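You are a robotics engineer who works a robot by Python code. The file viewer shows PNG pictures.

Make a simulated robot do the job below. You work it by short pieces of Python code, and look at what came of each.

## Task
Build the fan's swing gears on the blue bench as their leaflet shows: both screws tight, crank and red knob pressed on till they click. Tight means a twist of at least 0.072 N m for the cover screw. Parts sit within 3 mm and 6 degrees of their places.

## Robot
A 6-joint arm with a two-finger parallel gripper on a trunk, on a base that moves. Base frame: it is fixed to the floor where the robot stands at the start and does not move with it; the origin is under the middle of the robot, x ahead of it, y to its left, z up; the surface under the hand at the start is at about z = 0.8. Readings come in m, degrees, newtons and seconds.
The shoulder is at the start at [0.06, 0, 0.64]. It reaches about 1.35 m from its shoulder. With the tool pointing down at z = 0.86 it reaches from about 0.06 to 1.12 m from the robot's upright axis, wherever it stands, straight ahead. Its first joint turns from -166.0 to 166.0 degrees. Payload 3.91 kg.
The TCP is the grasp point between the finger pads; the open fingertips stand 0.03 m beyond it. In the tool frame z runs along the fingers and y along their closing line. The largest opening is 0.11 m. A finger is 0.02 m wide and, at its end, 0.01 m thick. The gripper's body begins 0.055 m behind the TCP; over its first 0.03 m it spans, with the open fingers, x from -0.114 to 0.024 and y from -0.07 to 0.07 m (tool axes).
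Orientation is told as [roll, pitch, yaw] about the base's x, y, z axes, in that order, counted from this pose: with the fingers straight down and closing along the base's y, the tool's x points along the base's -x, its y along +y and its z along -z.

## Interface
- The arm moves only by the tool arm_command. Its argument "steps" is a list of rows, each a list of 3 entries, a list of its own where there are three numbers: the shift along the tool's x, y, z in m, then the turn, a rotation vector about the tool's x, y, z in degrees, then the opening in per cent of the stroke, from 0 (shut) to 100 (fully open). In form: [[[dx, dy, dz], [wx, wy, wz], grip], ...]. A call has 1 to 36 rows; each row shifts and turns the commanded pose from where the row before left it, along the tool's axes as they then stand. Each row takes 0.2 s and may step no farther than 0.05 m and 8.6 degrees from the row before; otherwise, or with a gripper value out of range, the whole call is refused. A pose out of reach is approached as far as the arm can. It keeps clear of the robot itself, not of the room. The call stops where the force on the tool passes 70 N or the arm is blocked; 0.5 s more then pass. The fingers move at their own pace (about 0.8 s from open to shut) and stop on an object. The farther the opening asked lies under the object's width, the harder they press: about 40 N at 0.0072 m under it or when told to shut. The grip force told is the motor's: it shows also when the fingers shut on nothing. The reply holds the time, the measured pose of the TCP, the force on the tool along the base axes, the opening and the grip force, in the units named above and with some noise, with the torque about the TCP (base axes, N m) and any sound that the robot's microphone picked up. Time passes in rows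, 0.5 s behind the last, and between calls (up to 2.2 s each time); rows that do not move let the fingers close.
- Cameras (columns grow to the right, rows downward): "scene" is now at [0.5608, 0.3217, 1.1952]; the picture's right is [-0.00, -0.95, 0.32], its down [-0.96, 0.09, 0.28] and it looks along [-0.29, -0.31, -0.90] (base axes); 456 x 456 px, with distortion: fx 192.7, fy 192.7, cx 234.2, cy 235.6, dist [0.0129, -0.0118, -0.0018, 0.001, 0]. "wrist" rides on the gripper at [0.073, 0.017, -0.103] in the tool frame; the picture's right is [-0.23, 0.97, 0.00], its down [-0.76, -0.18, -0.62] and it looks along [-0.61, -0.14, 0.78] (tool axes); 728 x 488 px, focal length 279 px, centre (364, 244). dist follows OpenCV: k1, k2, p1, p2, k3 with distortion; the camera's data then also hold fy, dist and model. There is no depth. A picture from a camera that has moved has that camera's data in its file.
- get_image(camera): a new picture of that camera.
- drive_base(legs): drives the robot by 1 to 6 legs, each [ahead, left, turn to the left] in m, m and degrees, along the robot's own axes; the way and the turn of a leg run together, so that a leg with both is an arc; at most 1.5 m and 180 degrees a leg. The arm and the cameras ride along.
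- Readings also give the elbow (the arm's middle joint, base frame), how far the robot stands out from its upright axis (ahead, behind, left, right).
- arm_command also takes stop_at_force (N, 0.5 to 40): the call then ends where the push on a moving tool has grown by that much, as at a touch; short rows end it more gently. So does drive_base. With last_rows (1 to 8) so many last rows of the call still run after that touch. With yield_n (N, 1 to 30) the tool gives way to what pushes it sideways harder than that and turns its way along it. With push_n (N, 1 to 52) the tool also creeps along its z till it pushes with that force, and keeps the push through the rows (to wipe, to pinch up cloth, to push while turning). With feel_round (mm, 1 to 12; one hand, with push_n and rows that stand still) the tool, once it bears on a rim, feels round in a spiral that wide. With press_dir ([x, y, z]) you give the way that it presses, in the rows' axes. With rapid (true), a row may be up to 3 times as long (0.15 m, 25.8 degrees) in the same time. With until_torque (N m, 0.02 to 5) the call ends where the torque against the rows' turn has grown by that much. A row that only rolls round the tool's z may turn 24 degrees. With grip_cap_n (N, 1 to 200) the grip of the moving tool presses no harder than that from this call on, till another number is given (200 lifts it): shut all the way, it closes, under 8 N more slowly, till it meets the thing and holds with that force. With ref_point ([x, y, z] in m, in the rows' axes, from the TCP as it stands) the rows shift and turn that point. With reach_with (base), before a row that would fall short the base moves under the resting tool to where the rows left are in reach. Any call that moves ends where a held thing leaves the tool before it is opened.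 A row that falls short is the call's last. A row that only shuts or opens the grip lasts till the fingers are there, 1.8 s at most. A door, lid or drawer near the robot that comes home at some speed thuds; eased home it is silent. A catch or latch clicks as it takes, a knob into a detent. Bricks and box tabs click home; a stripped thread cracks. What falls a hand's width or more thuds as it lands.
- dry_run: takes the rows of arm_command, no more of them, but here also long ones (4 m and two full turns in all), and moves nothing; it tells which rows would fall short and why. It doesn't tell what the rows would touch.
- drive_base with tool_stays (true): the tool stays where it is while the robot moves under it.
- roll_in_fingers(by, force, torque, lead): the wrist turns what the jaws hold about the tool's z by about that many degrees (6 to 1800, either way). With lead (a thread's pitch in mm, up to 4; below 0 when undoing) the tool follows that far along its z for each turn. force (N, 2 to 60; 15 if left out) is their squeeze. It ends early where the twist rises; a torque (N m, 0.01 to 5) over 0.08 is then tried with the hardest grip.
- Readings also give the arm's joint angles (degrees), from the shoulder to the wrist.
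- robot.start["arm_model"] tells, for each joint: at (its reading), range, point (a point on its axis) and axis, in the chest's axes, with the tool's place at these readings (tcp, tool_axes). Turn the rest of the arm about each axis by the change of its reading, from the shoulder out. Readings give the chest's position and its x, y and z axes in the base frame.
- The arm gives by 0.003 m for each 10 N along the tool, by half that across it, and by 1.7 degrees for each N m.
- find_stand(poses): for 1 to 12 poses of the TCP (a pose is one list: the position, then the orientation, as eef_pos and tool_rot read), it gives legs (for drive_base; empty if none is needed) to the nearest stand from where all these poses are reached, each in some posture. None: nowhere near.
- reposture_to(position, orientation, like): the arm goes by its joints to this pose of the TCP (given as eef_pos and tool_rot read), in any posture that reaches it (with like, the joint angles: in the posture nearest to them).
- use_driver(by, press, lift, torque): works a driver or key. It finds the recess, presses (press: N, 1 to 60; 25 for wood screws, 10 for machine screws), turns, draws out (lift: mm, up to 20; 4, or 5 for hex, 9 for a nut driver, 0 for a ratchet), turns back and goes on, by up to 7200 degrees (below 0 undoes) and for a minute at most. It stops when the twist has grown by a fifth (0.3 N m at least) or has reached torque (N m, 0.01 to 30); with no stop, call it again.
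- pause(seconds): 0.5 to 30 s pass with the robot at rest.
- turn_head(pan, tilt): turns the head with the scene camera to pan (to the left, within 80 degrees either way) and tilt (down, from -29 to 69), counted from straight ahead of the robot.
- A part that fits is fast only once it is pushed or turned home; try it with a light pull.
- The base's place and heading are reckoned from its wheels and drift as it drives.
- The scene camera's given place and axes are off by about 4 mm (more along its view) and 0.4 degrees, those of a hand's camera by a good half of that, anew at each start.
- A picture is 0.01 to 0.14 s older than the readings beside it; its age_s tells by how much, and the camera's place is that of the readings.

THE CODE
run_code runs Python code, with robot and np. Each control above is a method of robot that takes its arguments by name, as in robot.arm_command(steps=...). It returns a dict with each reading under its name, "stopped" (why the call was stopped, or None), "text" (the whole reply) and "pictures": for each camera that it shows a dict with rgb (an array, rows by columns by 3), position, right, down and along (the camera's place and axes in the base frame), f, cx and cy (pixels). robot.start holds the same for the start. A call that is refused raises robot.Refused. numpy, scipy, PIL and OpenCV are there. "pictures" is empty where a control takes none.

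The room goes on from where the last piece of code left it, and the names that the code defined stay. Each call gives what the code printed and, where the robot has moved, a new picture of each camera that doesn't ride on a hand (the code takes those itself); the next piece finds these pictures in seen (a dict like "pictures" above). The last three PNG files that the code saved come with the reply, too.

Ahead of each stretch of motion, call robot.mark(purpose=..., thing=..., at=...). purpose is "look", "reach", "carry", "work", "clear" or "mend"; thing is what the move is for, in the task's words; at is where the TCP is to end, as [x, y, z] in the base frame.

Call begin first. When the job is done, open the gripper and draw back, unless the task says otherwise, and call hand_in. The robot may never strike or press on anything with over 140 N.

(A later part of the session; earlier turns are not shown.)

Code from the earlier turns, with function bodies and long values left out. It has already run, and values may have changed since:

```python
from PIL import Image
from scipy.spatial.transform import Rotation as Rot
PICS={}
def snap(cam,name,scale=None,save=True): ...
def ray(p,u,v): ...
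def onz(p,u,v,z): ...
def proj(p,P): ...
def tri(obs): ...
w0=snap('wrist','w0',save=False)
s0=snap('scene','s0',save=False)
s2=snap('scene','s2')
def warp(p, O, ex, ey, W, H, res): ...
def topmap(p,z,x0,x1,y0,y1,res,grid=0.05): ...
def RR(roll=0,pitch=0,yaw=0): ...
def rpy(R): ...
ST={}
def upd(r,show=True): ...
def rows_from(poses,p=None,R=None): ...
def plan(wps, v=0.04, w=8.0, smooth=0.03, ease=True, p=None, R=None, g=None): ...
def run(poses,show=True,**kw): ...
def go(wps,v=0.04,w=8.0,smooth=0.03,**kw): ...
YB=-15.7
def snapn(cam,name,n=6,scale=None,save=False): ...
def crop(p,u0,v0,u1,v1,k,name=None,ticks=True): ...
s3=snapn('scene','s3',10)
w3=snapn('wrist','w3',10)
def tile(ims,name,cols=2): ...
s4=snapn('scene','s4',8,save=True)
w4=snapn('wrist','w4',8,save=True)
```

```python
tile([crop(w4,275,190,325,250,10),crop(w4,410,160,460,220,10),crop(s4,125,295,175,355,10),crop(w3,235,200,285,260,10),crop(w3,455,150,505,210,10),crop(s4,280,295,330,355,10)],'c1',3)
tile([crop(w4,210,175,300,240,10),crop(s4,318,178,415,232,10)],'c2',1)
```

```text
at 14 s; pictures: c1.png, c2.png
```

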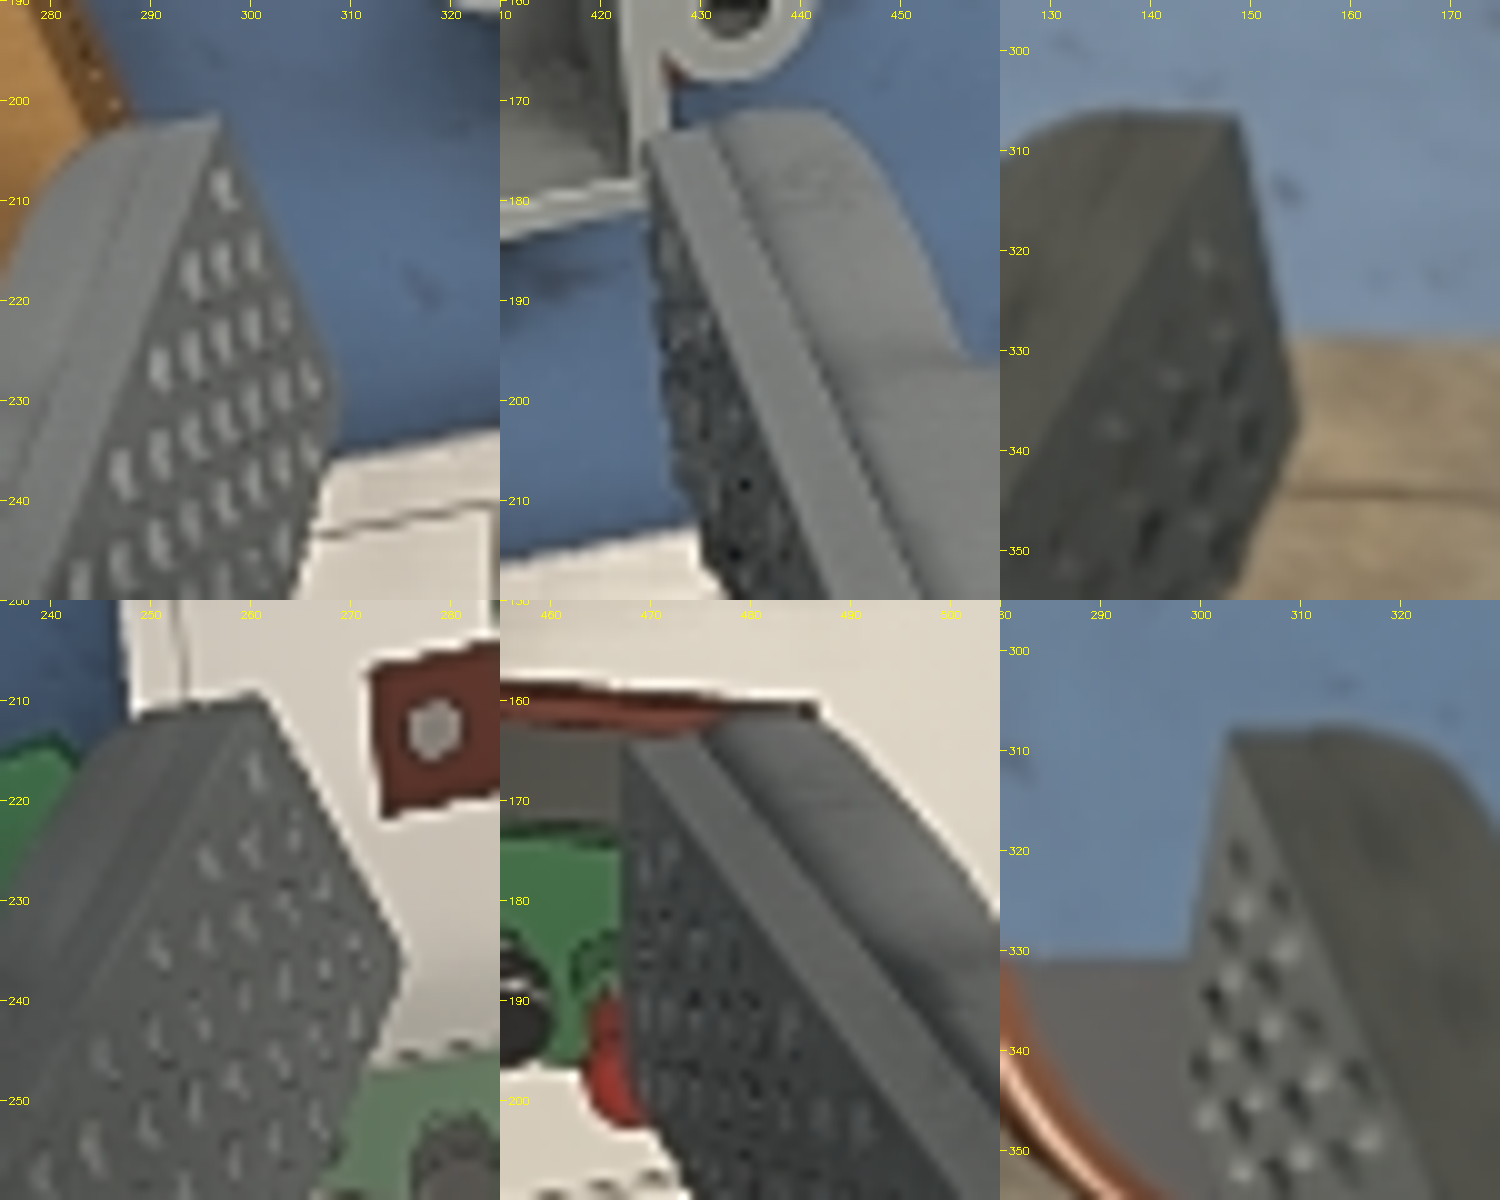

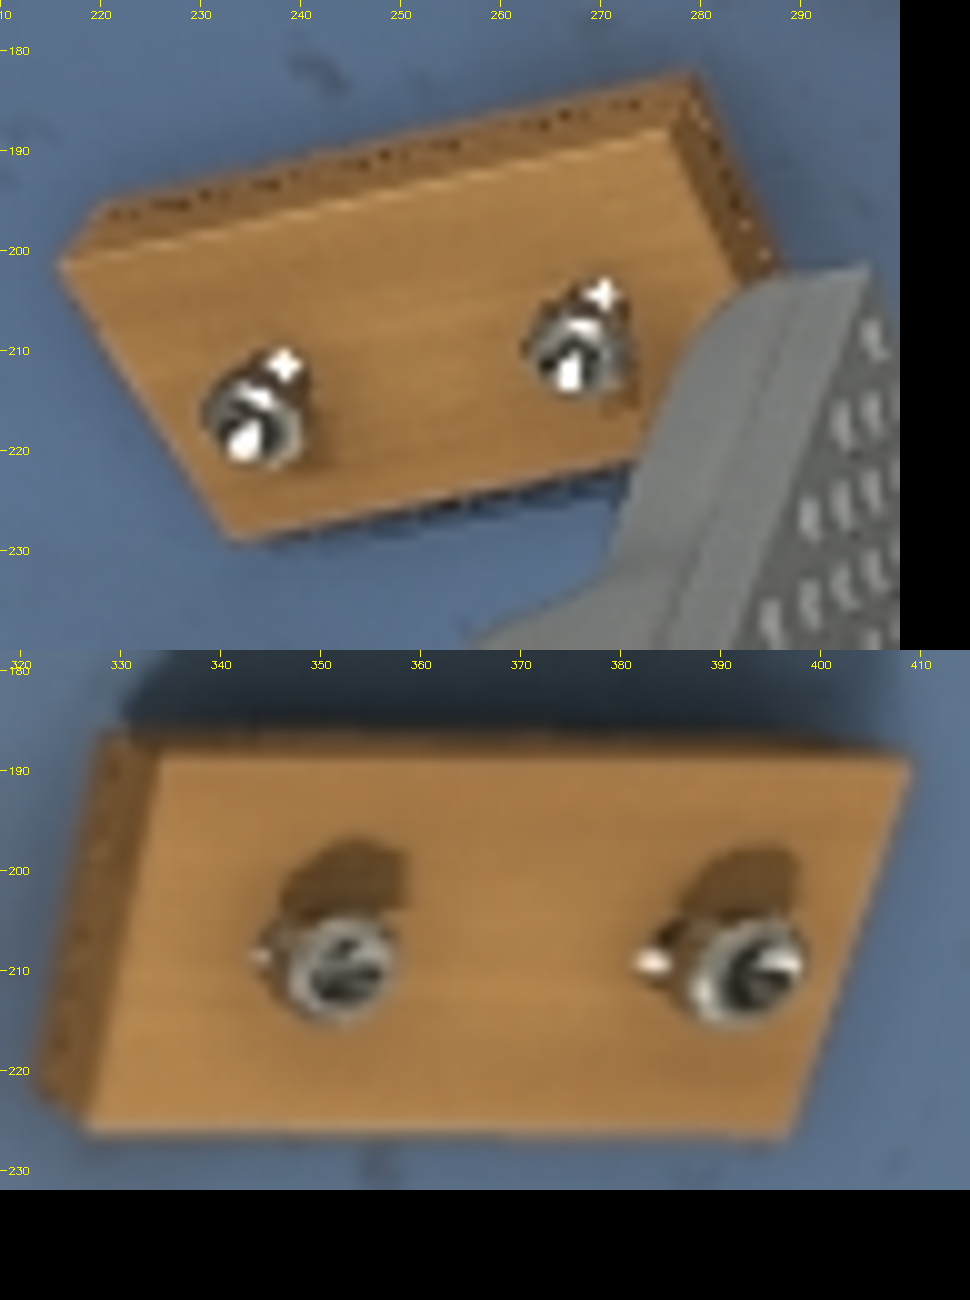

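```python
from scipy.optimize import least_squares
def camT(p): 
    return p['R'].T@(p['position']-p['tcp']), p['R'].T@np.stack([p['right'],p['down'],p['along']],1)
def ortho(M):
    U,_,V=np.linalg.svd(M); return U@V
M0={'w':(np.array([0.0745,0.018,-0.103]),ortho(camT(w4)[1])),'s':(camT(s4)[0],ortho(camT(s4)[1]))}
OBS={}
def ob(pic,**kw):
    for k,v in kw.items(): OBS.setdefault(k,{})[pic]=v
ob('w4',hB=(361.0,151.6),hS=(392.4,141.4),bR=(323.1,184.4),bL=(433.4,160.6),rFR=(312.3,127.9),rFL=(419.6,101.3),rBR=(335.4,199.3),boR=(299.4,158.3),boL=(450.1,123.1),tRF=(284.7,145.9),tRB=(295.1,172.3),tLF=(461.7,103.7),tLB=(462,134),pFR=(299.6,110.4),pFL=(429.9,76.9),
   kFR=(215.6,201.5),kFL=(276.7,188.2),kBR=(233.3,229.6),gFR=(522,134),gBR=(517.5,172),sA=(267.5,210.9),sB=(235.2,217.8))
ob('s4',hB=(233.1,241.1),hS=(204,242.9),bR=(276,242),bL=(163.3,240.6),rFR=(264.7,288),rFL=(176.6,286.9),rBR=(270.1,223.4),rBL=(168.9,222.3),boR=(289.4,243.7),tRB=(300.9,230.7),tRF=(297.9,253.4),tLB=(144.4,229),tLF=(148.1,251.9),pFR=(272.6,274),
   kFR=(396.9,227.2),kFL=(326.7,226.4),kBR=(409.3,189.2),gFR=(88.3,223),gBR=(77.7,185),sA=(352.6,210),sB=(393.3,210.5))
ob('w0',hB=(330,150.3),hS=(346.2,149.9),bR=(308,161.4),bL=(362.2,163.6),rFR=(310,133.7),rFL=(359.6,135.6),rBR=(312,170.7),rBL=(358.3,172.3),boR=(298.1,144.9),boL=(374.5,148.7),tRF=(291.5,136.8),tRB=(293,151.8),tLF=(380.8,141),tLB=(379.8,155.6),pFR=(304.3,122.3),pFL=(368.1,125.5),gFR=(405.5,162.3),gBR=(403,180.8))
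FOBS=[('w',0.0675,1,-1,(297.0,201.4),1),('w',0.0675,-1,-1,(309.5,229.5),.5),('w',0.0675,1,1,(424.7,173.7),1),('w',0.1101,1,-1,(260.8,209.0),1),('w',0.1101,-1,-1,(275.6,235.8),.7),('w',0.1101,1,1,(467.3,164.4),1),
      ('s',0.0675,-1,1,(148.8,306.5),1),('s',0.0675,1,1,(155.2,337.5),.7),('s',0.0675,-1,-1,(302.8,308),1)]
INTR={'w':{k:w4[k] for k in('f','cx','cy')},'s':{k:s4[k] for k in('f','cx','cy','fy','dist')}}
def mkcam(c,MM,t=np.zeros(3),R=np.eye(3)):
    d=dict(INTR[c]); m,Q=MM[c]; A=R@Q
    d.update(position=t+R@m,right=A[:,0],down=A[:,1],along=A[:,2]); return d
MM=dict(M0); LM={}; POSE={}
def BA(verbose=True):
    global MM,FP
    names=[k for k in OBS if len(OBS[k])>1]
    sts=sorted({n[1:] for k in names for n in OBS[k]})
    base={s:(PICS['w'+s]['tcp'],PICS['w'+s]['R']) for s in sts}
    X0=np.array([tri([(mkcam(n[0],MM,*base[n[1:]]),*uv) for n,uv in OBS[k].items()])[0] for k in names])
    by={}
    for i,k in enumerate(names):
        for n,uv in OBS[k].items(): by.setdefault(n,[]).append((i,*uv))
    by={n:np.array(v) for n,v in by.items()}
    def unpack(x):
        M={c:(M0[c][0]+x[6*i:6*i+3]*1e-3,Rot.from_rotvec(x[6*i+3:6*i+6],degrees=True).as_matrix()@M0[c][1]) for i,c in enumerate('ws')}
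        fp=x[12:15]
        P={s:(base[s][0]+x[15+6*i:18+6*i]*1e-3,Rot.from_rotvec(x[18+6*i:21+6*i],degrees=True).as_matrix()@base[s][1]) for i,s in enumerate(sts)}
        X=X0+x[15+6*len(sts):].reshape(-1,3)*1e-3
        return M,fp,P,X
    def res(x,det=False):
        M,fp,P,X=unpack(x); out={}
        for n,v in by.items():
            out[n]=((proj(mkcam(n[0],M,*P[n[1:]]),X[v[:,0].astype(int)])-v[:,1:])/0.35).ravel()
        out['f']=np.concatenate([(proj(mkcam(c,M),[sx*(0.01+fp[0]*1e-3),sy*(w+fp[1]*1e-3)/2,0.03+fp[2]*1e-3])[0]-uv)*wt/0.35 for c,w,sx,sy,uv,wt in FOBS])
        out['prior']=np.concatenate([x[0:3]/2.5,x[3:6]/0.25,x[6:9]/4,x[9:12]/0.4,fp/np.array([2,1,0.05]),(x[15:15+6*len(sts)].reshape(-1,6)/np.array([1.2,1.2,1.2,.15,.15,.15])).ravel()])
        return out if det else np.concatenate(list(out.values()))
    sol=least_squares(res,np.zeros(15+6*len(sts)+3*len(names)),loss='soft_l1',f_scale=2.0)
    MM,FP,P,X=unpack(sol.x); POSE.update(P); LM.update(dict(zip(names,X)))
    if verbose:
        print('mount',sol.x[:12].round(2),'finger',FP.round(2))
        for i,s in enumerate(sts): print(' st',s,sol.x[15+6*i:21+6*i].round(2))
        print({k:round(float(np.sqrt(np.mean(v**2))*0.35),2) for k,v in res(sol.x,True).items()})
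    return sol
sol=BA()
print(MM['w'][0],MM['s'][0])
for k,v in LM.items(): print(k,v)
for s in POSE: print(s, (mkcam('w',MM,*POSE[s])['position']-PICS['w'+s]['position'])@POSE[s][1])
```

```text
mount [ 0.53  0.27  0.08 -0.1   0.01  0.13  1.84 -5.06 -3.34 -0.46 -0.24 -0.24] finger [-0.47  1.28  0.  ]
 st 0 [ 0.58 -0.45 -0.05  0.02 -0.03 -0.01]
 st 4 [-0.58  0.45  0.05 -0.04 -0.    0.01]
{'w4': 0.12, 's4': 0.12, 'w0': 0.19, 'f': 0.13, 'prior': 0.19}
[ 0.075   0.0183 -0.1029] [-0.0713 -0.0041 -0.038 ]
hB [0.5479 0.2803 0.8136]
hS [0.553  0.3058 0.8134]
bR [0.5485 0.2465 0.8375]
bL [0.5719 0.3278 0.8373]
rFR [0.51   0.2637 0.8374]
rFL [0.53   0.3338 0.8372]
rBR [0.5641 0.2478 0.8378]
boR [0.5296 0.2318 0.8085]
boL [0.5634 0.3502 0.8088]
tRF [0.516  0.2257 0.8051]
tRB [0.5385 0.2195 0.8061]
tLF [0.5553 0.3625 0.8057]
tLB [0.5775 0.3563 0.8052]
pFR [0.5001 0.2533 0.8057]
pFL [0.5275 0.3479 0.805 ]
kFR [0.5238 0.1433 0.8145]
kFL [0.5403 0.2    0.8143]
kBR [0.5543 0.1348 0.8147]
gFR [0.5966 0.3959 0.8129]
gBR [0.6272 0.3869 0.8133]
sA [0.5518 0.182  0.8212]
sB [0.543  0.1517 0.8216]
rBL [0.5843 0.3182 0.8375]
0 [ 0.0008 -0.0007  0.001 ]
4 [ 0.0004 -0.0011 -0.0014]
at 14 s; pictures: none, as the robot has not moved
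```

```python
def cal(n,raw=False):
    p=PICS[n]; t,R=(p['tcp'],p['R']) if raw or n[1:] not in POSE else POSE[n[1:]]
    d=mkcam(n[0],MM,t,R); d['rgb']=p['rgb']; return d
def T(**kw): return tri([(cal(n),*uv) for n,uv in kw.items()])
YB=-16.0
A=np.array([np.cos(np.radians(YB)),np.sin(np.radians(YB)),0]); B=np.array([-A[1],A[0],0]); Z=np.array([0,0,1.])
def ab(P): P=np.array(P); return np.array([P@A,P@B,P[2]])
def AB(a,b,z): return a*A+b*B+z*Z
for k in LM: print(k,ab(LM[k]))
print('white top',T(w4=(681,152.9),w0=(457.8,186.0)))
print('yellow top',T(w4=(611.3,174.8),w0=(429.7,187.8)))
print('white disc',T(w4=(639.3,133),w0=(452.2,175.8)))
print('yellow disc',T(w4=(579.4,154.3),w0=(425.8,177.8),s4=(17,210.5)))
for uv in [(36,145),(300,148),(450,149)]: print('leaf bottom',ab(onz(cal('s4'),*uv,0.803)))
for uv in [(543,191.5),(146.5,268)]: print('leaf bottom',ab(onz(cal('w4'),*uv,0.803)))
print('leaf BL',ab(T(w4=(543,191.5),s4=(36,145),w0=(416,195))[0]), 'leaf TR',ab([0.6946,-0.0367,1.064]))
print('stator',ab(T(w4=(697,203),w0=(477,210))[0]),ab(T(w4=(600,211),w0=(435,207))[0]))
```

```text
hB [0.4495 0.4204 0.8136]
hS [0.4473 0.4463 0.8134]
bR [0.4593 0.3882 0.8375]
bL [0.4594 0.4727 0.8373]
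rFR [0.4176 0.394  0.8374]
rFL [0.4175 0.467  0.8372]
rBR [0.474  0.3937 0.8378]
boR [0.4452 0.3688 0.8085]
boL [0.4451 0.4919 0.8088]
tRF [0.4338 0.3592 0.8051]
tRB [0.4571 0.3594 0.8061]
tLF [0.4339 0.5016 0.8057]
tLB [0.4569 0.5017 0.8052]
pFR [0.4109 0.3813 0.8057]
pFL [0.4111 0.4798 0.805 ]
kFR [0.4641 0.2821 0.8145]
kFL [0.4642 0.3412 0.8143]
kBR [0.4956 0.2823 0.8147]
gFR [0.4644 0.545  0.8129]
gBR [0.4963 0.5448 0.8133]
sA [0.4802 0.327  0.8212]
sB [0.4802 0.2955 0.8216]
rBL [0.4739 0.4669 0.8375]
white top (array([0.6331, 0.4673, 0.8594]), [0.0, 0.0])
yellow top (array([0.6211, 0.423 , 0.8681]), [0.0, 0.0])
white disc (array([0.6316, 0.4673, 0.8246]), [0.0003, 0.0003])
yellow disc (array([0.6208, 0.4231, 0.8344]), [0.0002, 0.0004, 0.0007])
leaf bottom [0.5258 0.5781 0.803 ]
leaf bottom [0.5251 0.3686 0.803 ]
leaf bottom [0.5257 0.2499 0.803 ]
leaf bottom [0.5277 0.5749 0.803 ]
leaf bottom [0.5292 0.1495 0.803 ]
leaf BL [0.5254 0.5729 0.8077] leaf TR [0.6778 0.1562 1.064 ]
stator [0.5374 0.6762 0.8394] [0.5309 0.6018 0.8403]
at 14 s; pictures: none, as the robot has not moved
```

```python
def sync(): ST['cp']=ST['p'].copy(); ST['cR']=ST['R'].copy()
def go(wps,v=0.04,w=8.0,smooth=0.03,**kw):
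    sync(); return run(plan(wps,v,w,smooth),**kw)
def pair(k,n=6,save=False):
    s=snapn('scene','s%s'%k,n,save=save); w=snapn('wrist','w%s'%k,n,save=save); return w,s
def pc(mm): return mm/110*100
RB=RR(0,0,YB)
GW=np.array([0.6326,0.4673,0.871])
robot.mark(purpose='reach',thing='white gear',at=GW.tolist())
go([(GW+[0,0,0.05],RB,pc(24)),(GW,RB,pc(24))],v=0.035,smooth=0.025)
w5,s5=pair(5,save=True)
```

```text
t 16.5 pos [0.6304, 0.467, 0.87] rot [0.1, 0.3, -16.1] F [0.6, -0.2, -0.3] M [0.03, 0.0, -0.03] w 0.0245 ff 0.1 stopped None J [-39.4, 15.0, 0.0, 92.7, 0.2, 72.1, 55.4]
  | joints allow a turn about the tool's z of: [110.0, -220.0]
at 16 s; pictures: scene, s5.png, w5.png
```

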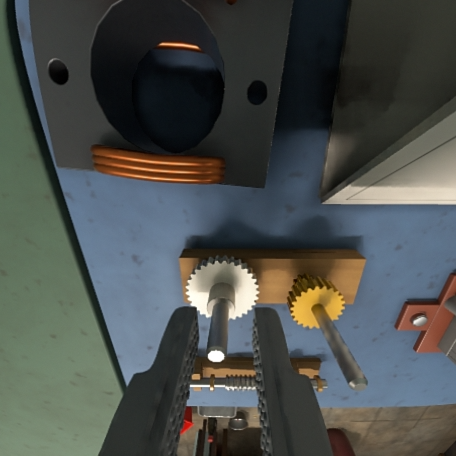

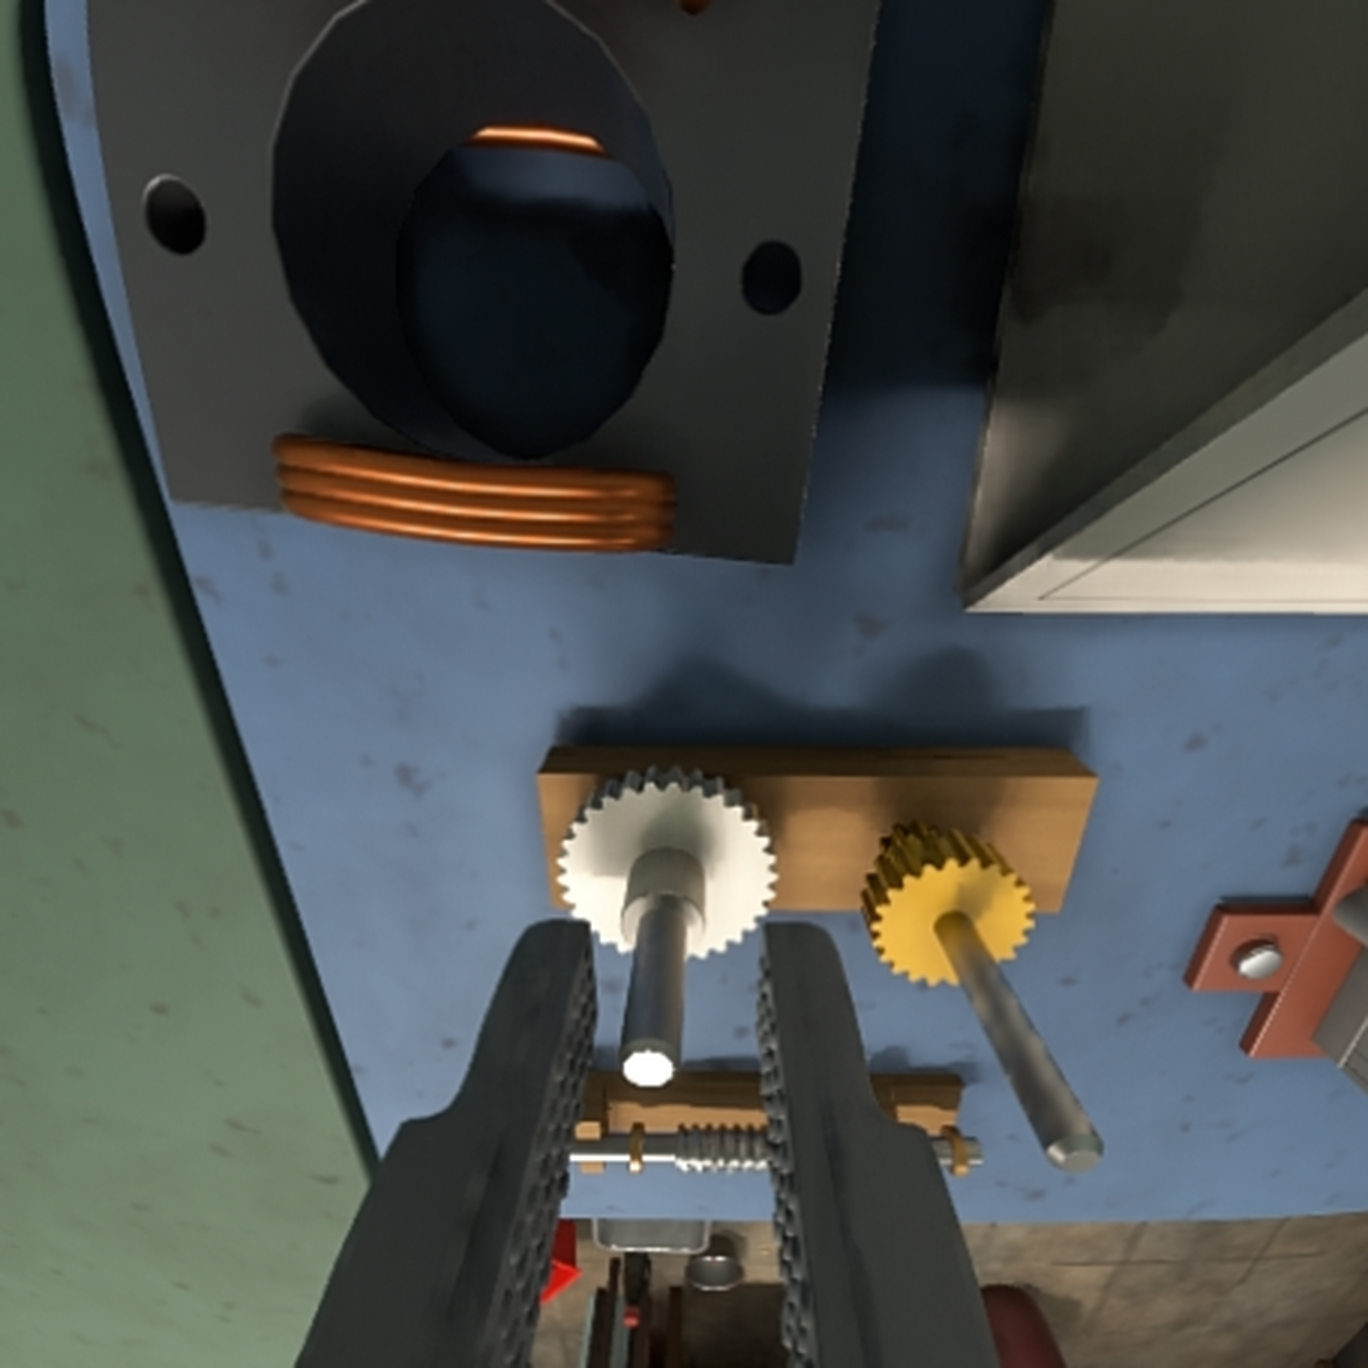

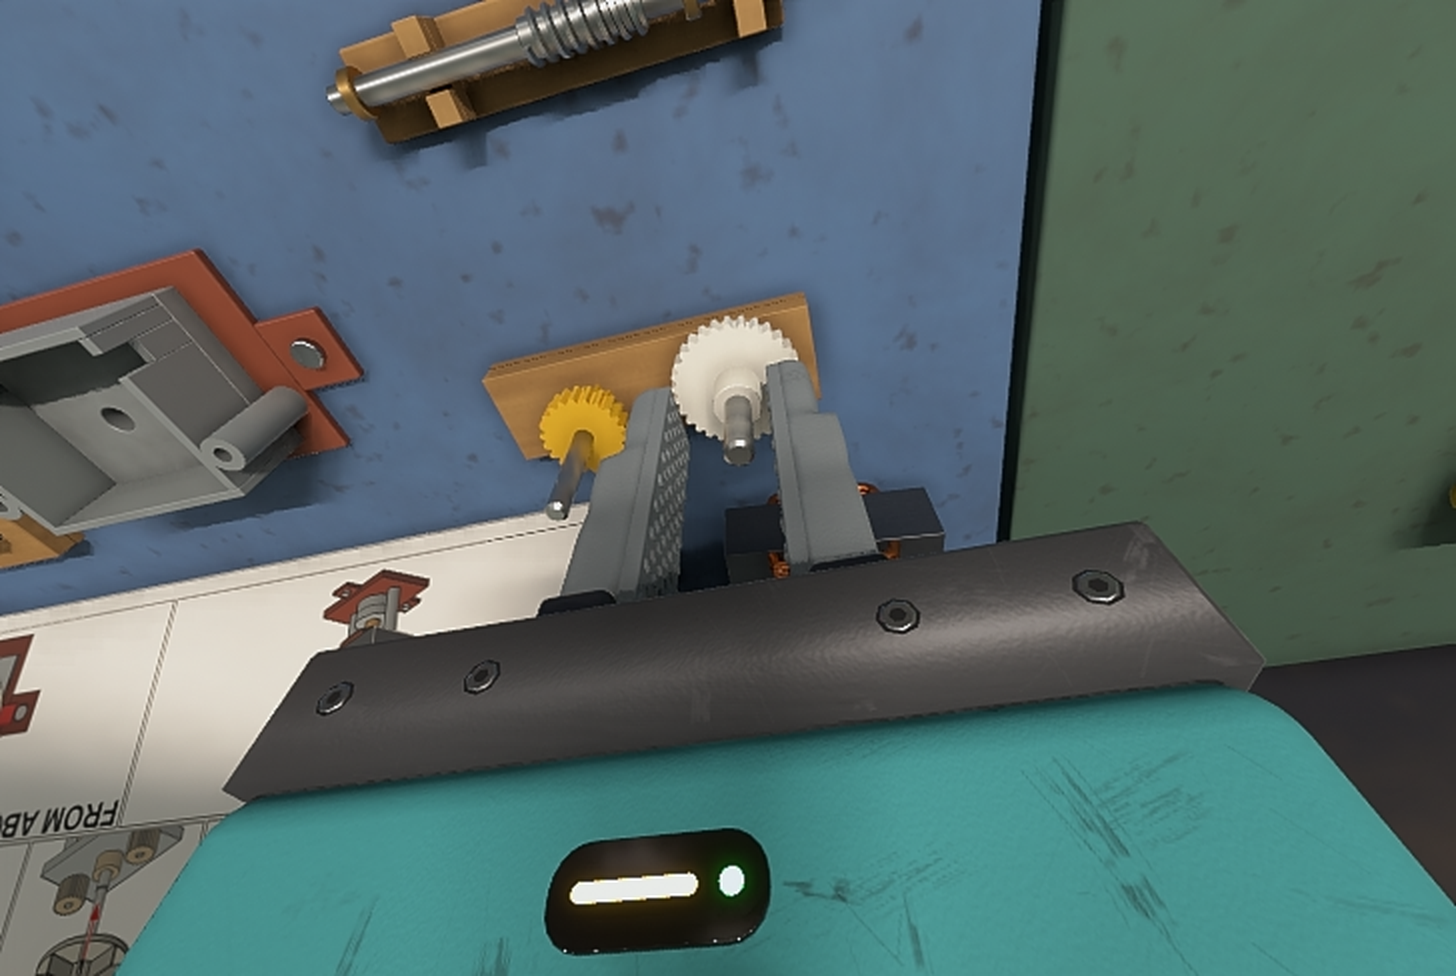

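```python
print(camT(w5)[0],camT(s5)[0])
r=robot.get_image(camera='wrist'); print(r.keys(), r['pictures']['wrist']['position'],w5['position'])
print(robot.dry_run(steps=[[[0,0,0],[0,0,0],22]]))
tile([crop(w5,235,140,425,265,7),crop(s5,172,242,375,395,7)],'c1',1)
tile([crop(w5,20,115,195,255,7),crop(s5,385,270,456,360,7)],'c2',1)
```

```text
[ 0.0741  0.0187 -0.1019] [-0.0733  0.001  -0.0349]
dict_keys(['stopped', 'text', 'taken', 'pictures']) [0.5649 0.5052 0.9723] [0.5649 0.5052 0.9723]
{'stopped': None, 'text': 'every row is in reach', 'every row is in reach': '', 'pictures': {}}
at 16 s; pictures: scene, c2.png
```

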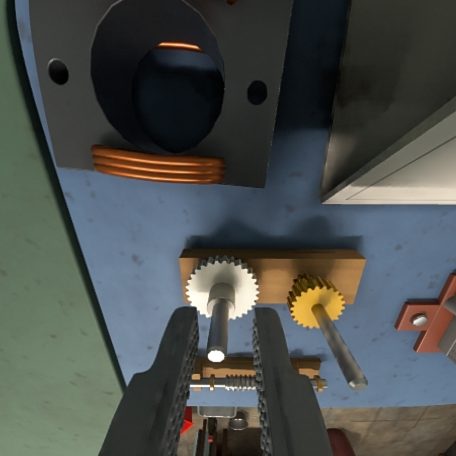

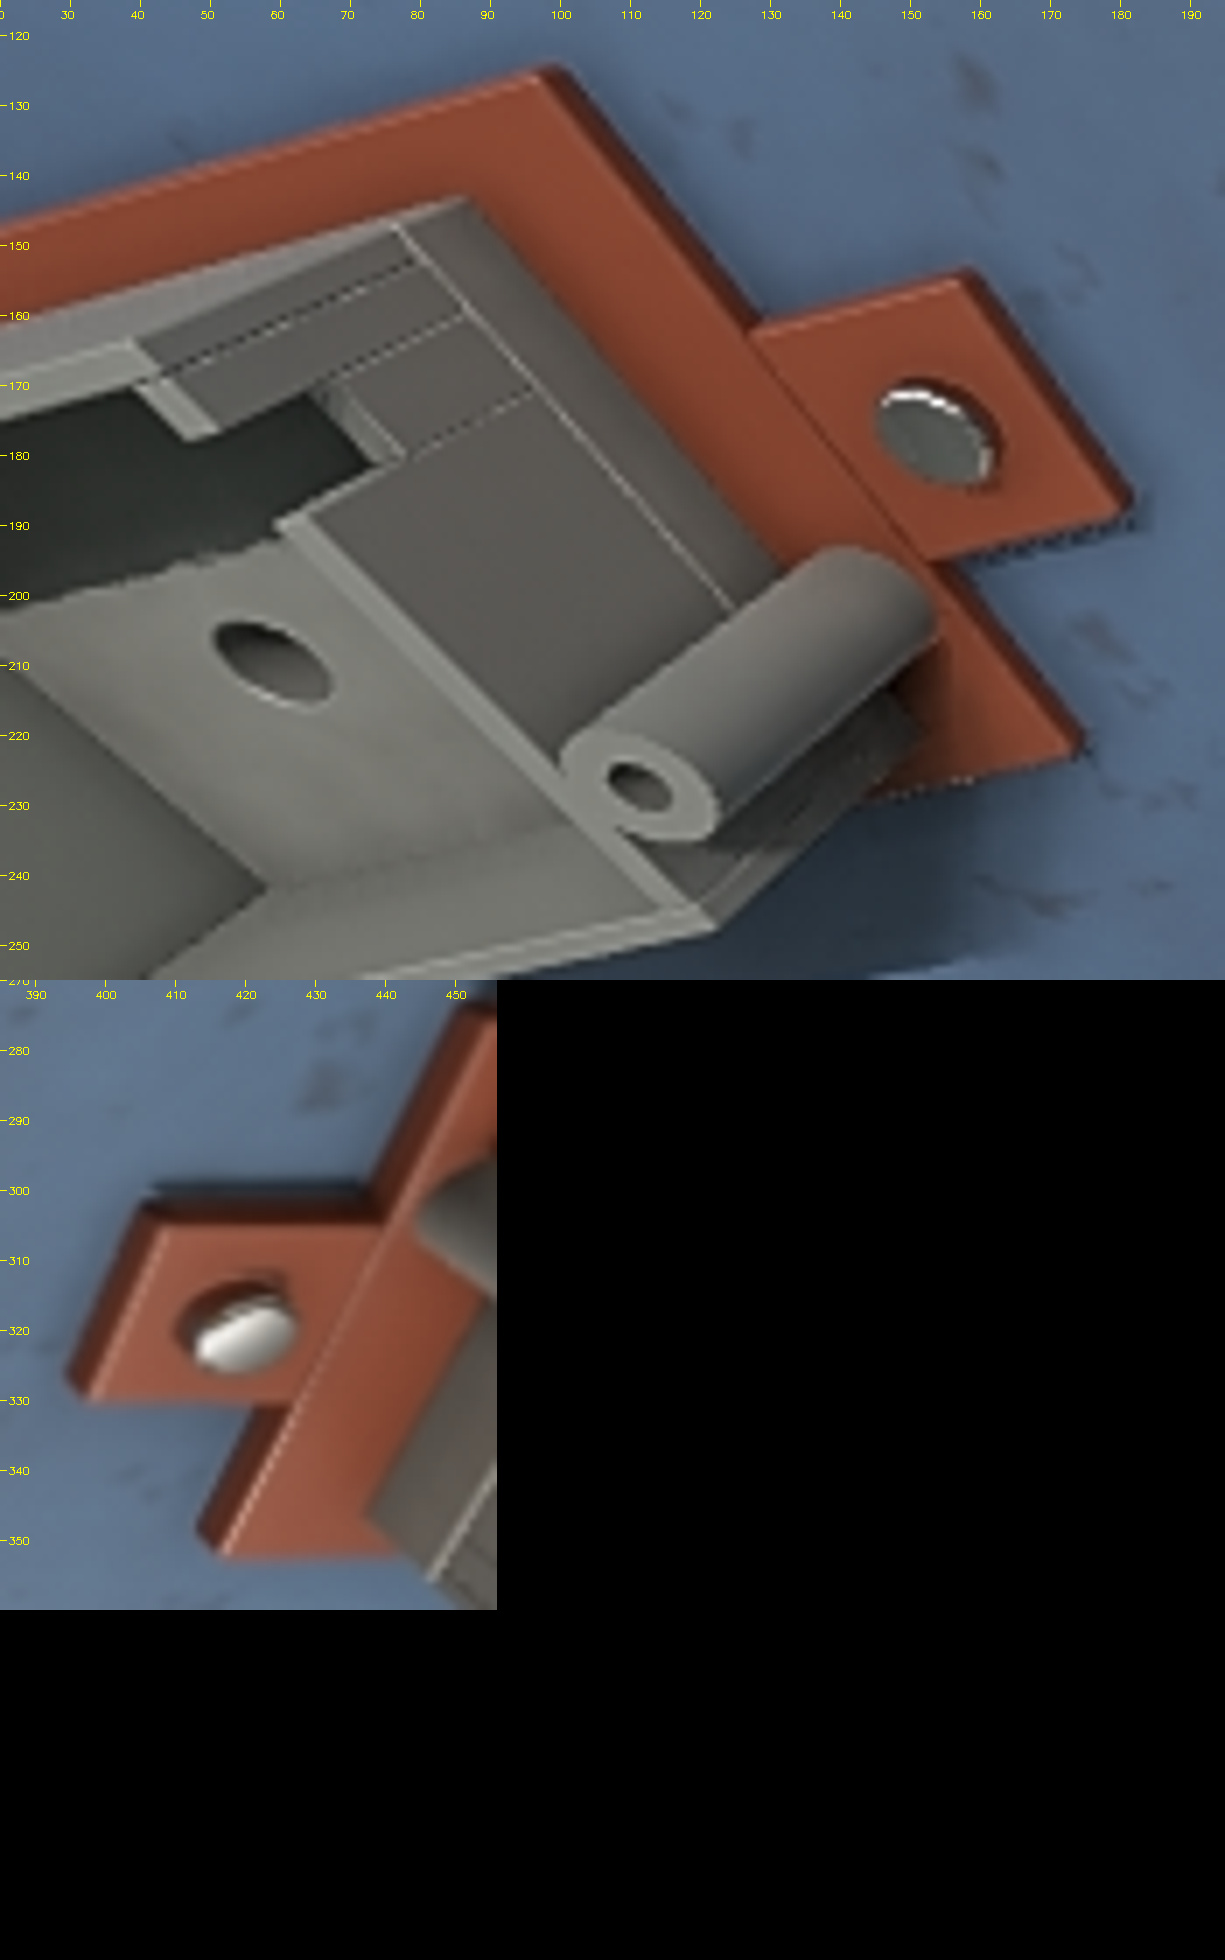

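View /workdir/runs/start0/c1.png

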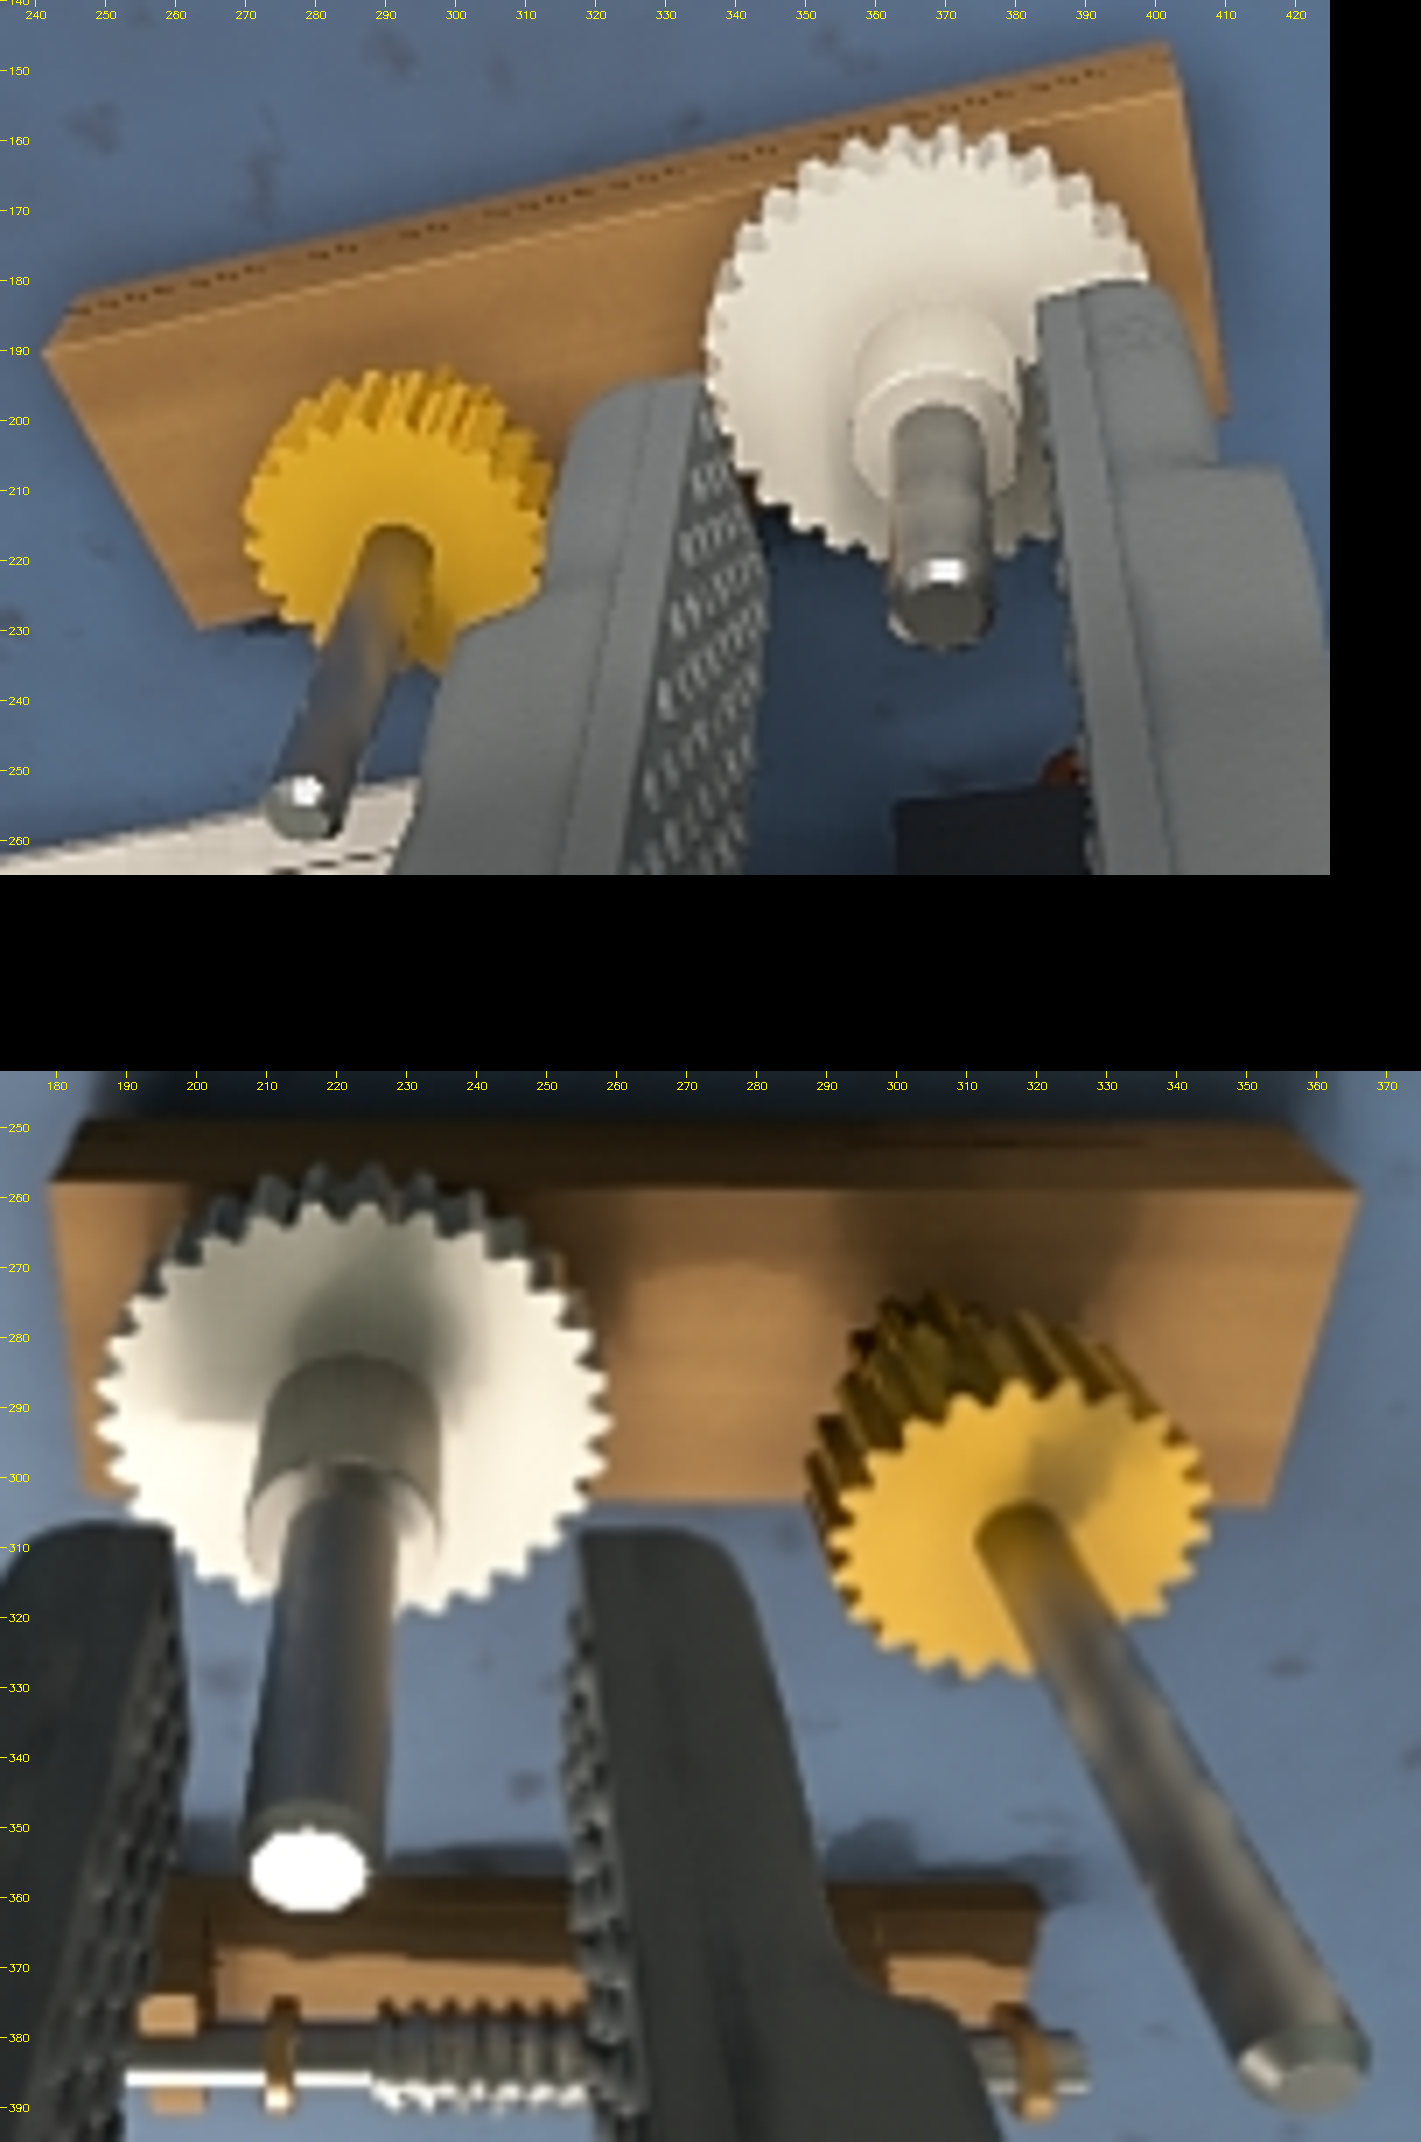

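```python
ob('w5',gFR=(241.1,190.4),gBR=(263.4,230.1),gFL=(403.6,152.6),gBL=(410.7,199.3),wT=(369.6,227.6),yT=(278.1,256.9),hS=(59,210.1),bL=(111.6,227.4),rFL=(39,163.3),rBL=(122.6,247.9),pFL=(96.9,125.4),tLF=(157.1,154.9),tLB=(180.3,188.6),boL=(153.1,178.3))
ob('s5',gBL=(179.1,258),gBR=(366.4,259.1),gFR=(353.1,304.3),gFL=(184.6,303),wT=(216.1,356.3),yT=(359.4,387.4),tLB=(408.3,305),tLF=(397.6,330.3),boL=(420.1,321.1),pFL=(416.3,352.4))
ob('w4',gFL=(673.9,101),wT=(681,152.9),yT=(611.3,174.8))
FOBS+=[('w',0.0245,1,-1,(335.4,193.1),1),('w',0.0245,1,1,(383.1,182.9),1),('s',0.0245,-1,1,(196.9,307.1),1),('s',0.0245,-1,-1,(254.6,307.7),1)]
sol=BA()
def TT(w,s): return tri([(mkcam('w',MM),*w),(mkcam('s',MM),*s)])
print('white top',TT((369.6,227.6),(216.1,356.3)),'junction',TT((369.1,204),(220.9,305)))
for s in POSE: print(s, (mkcam('w',MM,*POSE[s])['position']-PICS['w'+s]['position'])@POSE[s][1])
for k in ['hB','hS','bL','bR','wT','yT','gFR']: print(k,LM[k],ab(LM[k]))
```

```text
mount [ 0.69  0.06  0.02 -0.15 -0.02  0.1   1.67 -5.02 -3.48 -0.47 -0.25 -0.27] finger [-0.46  1.36  0.  ]
 st 0 [ 0.68 -0.34  0.23  0.02 -0.03  0.03]
 st 4 [-0.12  0.95 -0.1  -0.14  0.06 -0.01]
 st 5 [-0.54 -0.56 -0.13  0.1  -0.1  -0.02]
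{'w4': 0.5, 's4': 1.95, 'w0': 0.37, 'w5': 0.31, 's5': 0.14, 'f': 0.13, 'prior': 0.2}
white top (array([-0.0036,  0.0026,  0.0113]), [0.0001, 0.0001]) junction (array([-0.0049,  0.0026,  0.0366]), [0.0001, 0.0001])
0 [ 0.0009 -0.0008  0.0006]
4 [ 0.0002 -0.0005 -0.0014]
5 [ 0.0016 -0.0015 -0.0009]
hB [0.5483 0.2806 0.8133] [0.4497 0.4208 0.8133]
hS [0.5494 0.3058 0.8299] [0.4438 0.4454 0.8299]
bL [0.5722 0.3282 0.8368] [0.4596 0.4733 0.8368]
bR [0.5489 0.2468 0.8373] [0.4596 0.3885 0.8373]
wT [0.634  0.4681 0.8586] [0.4804 0.6247 0.8586]
yT [0.621  0.4231 0.8684] [0.4803 0.5779 0.8684]
gFR [0.597  0.3963 0.8126] [0.4647 0.5455 0.8126]
at 16 s; pictures: none, as the robot has not moved
```

```python
OBS['hB']['w5']=OBS['hS'].pop('w5'); sol=BA()
for k in ['hB','hS','bL','bR','wT','yT','gFR']: print(k,LM[k],ab(LM[k]))
def fitcircle(data,c0,r0,n0,free_n=False,fix_r=False):
    n0=np.array(n0,float); e1=np.cross(n0,[0,1,0.01]);e1/=np.linalg.norm(e1);e2=np.cross(n0,e1)
    rays=[ray(c,u,v) for c,pts in data for u,v in pts]
    def un(x):
        n=n0+(x[4]*e1+x[5]*e2 if free_n else 0); return np.array(c0)+x[:3]*1e-3,r0+(0 if fix_r else x[3]*1e-3),n/np.linalg.norm(n)
    def res(x):
        c,r,n=un(x); return np.array([(np.linalg.norm(o+d*((c-o)@n)/(d@n)-c)-r)*1e3 for o,d in rays]+list(x*1e-4))
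    s=least_squares(res,np.zeros(6)); return (*un(s.x),float(np.sqrt(np.mean(s.fun**2))))
def zz(pts,u0,v0,k,ox=0,oy=0): return [(u0+(x-ox)/k,v0+(y-oy)/k) for x,y in pts]
CW=lambda: mkcam('w',MM); CS=lambda: mkcam('s',MM)
sp=zz([(313,1201),(365,1201),(422,1211),(472,1229),(518,1256),(562,1293),(592,1335),(608,1380),(611,1422),(605,1465),(587,1508),(563,1543),(527,1573),(485,1598),(441,1613),(243,1603),(196,1578),(128,1510),(107,1471),(96,1428),(96,1383),(106,1340),(128,1300),(162,1262),(205,1233),(256,1212)],172,242,7,0,1071)
wp=zz([(708,400),(722,442),(756,482),(793,517),(830,541),(873,559),(1008,556),(1052,536),(706,355)],235,140,7)
print(fitcircle([(CS(),sp),(CW(),wp)],[-0.004,0.002,0.045],0.019,[0,0,1]))
print(fitcircle([(CS(),sp),(CW(),wp)],[-0.004,0.002,0.045],0.019,[0,0,1],True))
print(TT((369.6,227.6),(216.1,356.3)))
sp=zz([(1018,1380),(1070,1381),(1120,1392),(1163,1417),(1193,1450),(1211,1492),(1211,1535),(1194,1577),(1163,1614),(1025,1674),(972,1678),(920,1668),(879,1645),(848,1615),(831,1577),(829,1535),(842,1493),(873,1453),(912,1416),(962,1391)],172,242,7,0,1071)
wp=zz([(245,555),(256,590),(283,625),(318,648),(440,668),(545,577),(546,538),(243,515)],235,140,7)
print(fitcircle([(CS(),sp),(CW(),wp)],[-0.004,-0.044,0.036],0.013,[0,0,1])); print(TT((278.1,256.9),(359.4,387.4)))
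```

```text
mount [ 0.73  0.12 -0.01 -0.14 -0.03  0.11  1.61 -5.02 -3.43 -0.47 -0.2  -0.28] finger [-0.46  1.37  0.  ]
 st 0 [ 0.69 -0.27  0.01  0.02 -0.04 -0.  ]
 st 4 [-0.16  0.82 -0.13 -0.06  0.02 -0.01]
 st 5 [-0.51 -0.52  0.12  0.03 -0.03  0.  ]
{'w4': 0.15, 's4': 0.15, 'w0': 0.19, 'w5': 0.18, 's5': 0.15, 'f': 0.14, 'prior': 0.18}
hB [0.5483 0.2806 0.8134] [0.4497 0.4209 0.8134]
hS [0.5534 0.3061 0.8131] [0.4476 0.4468 0.8131]
bL [0.5722 0.3281 0.8372] [0.4596 0.4732 0.8372]
bR [0.5489 0.2468 0.8372] [0.4597 0.3885 0.8372]
wT [0.634  0.4681 0.8588] [0.4805 0.6247 0.8588]
yT [0.621  0.4231 0.8687] [0.4803 0.5779 0.8687]
gFR [0.597  0.3962 0.813 ] [0.4647 0.5454 0.813 ]
(array([-0.0036,  0.0027,  0.0474]), np.float64(0.020029528918548693), array([0., 0., 1.]), 0.14296408683811793)
(array([-0.0036,  0.0028,  0.0474]), np.float64(0.01998783617810513), array([ 0.0049, -0.0028,  1.    ]), 0.14037877759733755)
(array([-0.0036,  0.0026,  0.0113]), [0.0001, 0.0001])
(array([-0.0036, -0.0444,  0.0362]), np.float64(0.013149049592229275), array([0., 0., 1.]), 0.23035297823186518)
(array([-0.0036, -0.044 ,  0.0012]), [0.0, 0.0])
at 16 s; pictures: none, as the robot has not moved
```

```python
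def rel(rows,show=True,**kw):
    r=robot.arm_command(steps=[[[float(x) for x in a],[float(x) for x in b],float(g)] for a,b,g in rows],**kw); upd(r,show); ST['g']=rows[-1][2]; sync(); return r
O=[0,0,0]
def rotfix(Rt): return Rot.from_matrix(ST['R'].T@Rt).as_rotvec(degrees=True)
rel([([-0.0036,0.0026,0],rotfix(RB),pc(16)),(O,O,pc(14)),(O,O,0)],grip_cap_n=25)
p=snapn('wrist','tmp',1); print(camT(p)[0])
```

```text
t 17.7 pos [0.6334, 0.4697, 0.8691] rot [-0.1, 0.2, -16.1] F [0.9, 0.8, -0.4] M [0.0, 0.01, 0.03] w 0.0066 ff 22.3 stopped None J [-39.3, 15.4, 0.0, 92.2, 0.1, 72.4, 55.4]
  | mean force: [0.19, -0.05, 0.16]
  | joints allow a turn about the tool's z of: [110.0, -220.0]
[ 0.0737  0.0175 -0.1032]
at 18 s; pictures: scene
```

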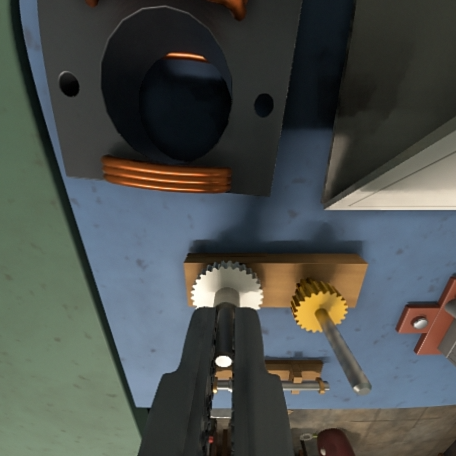

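```python
tg=np.array([LM['hB'][0],LM['hB'][1],0.899])
robot.mark(purpose='carry',thing='white gear',at=[tg[0],tg[1],0.87])
p0=ST['p'].copy()
sync()
ps=plan([(p0+[0,0,0.018],ST['R'],0)],v=0.01,ease=False)
ps+=plan([(p0+[0,0,0.082],RB,0),(tg+[0.012,0.03,0.045],RB,0),(tg+[0,0,0.012],RB,0),(tg,RB,0)],v=0.033,smooth=0.02,p=ps[-1][0],R=ps[-1][1])
run(ps)
for i in range(4):
    p=snapn('wrist','tmp',1); print(camT(p)[0])
w6,s6=pair(6)
tile([crop(w6,230,90,500,300,3),crop(s6,90,170,360,380,3)],'c1',2)
```

```text
t 20.7 pos [0.5514, 0.279, 0.9] rot [-0.1, -0.3, -15.6] F [-0.6, 0.2, -0.3] M [-0.02, -0.03, 0.04] w 0.0064 ff 36.8 stopped None J [-29.9, -1.9, 0.0, 110.1, -0.3, 71.5, 45.6]
  | joints allow a turn about the tool's z of: [120.0, -210.0]
[ 0.0758  0.0163 -0.1025]
[ 0.0758  0.0163 -0.1025]
[ 0.0758  0.0163 -0.1025]
[ 0.0758  0.0163 -0.1025]
at 21 s; pictures: scene, c1.png
```

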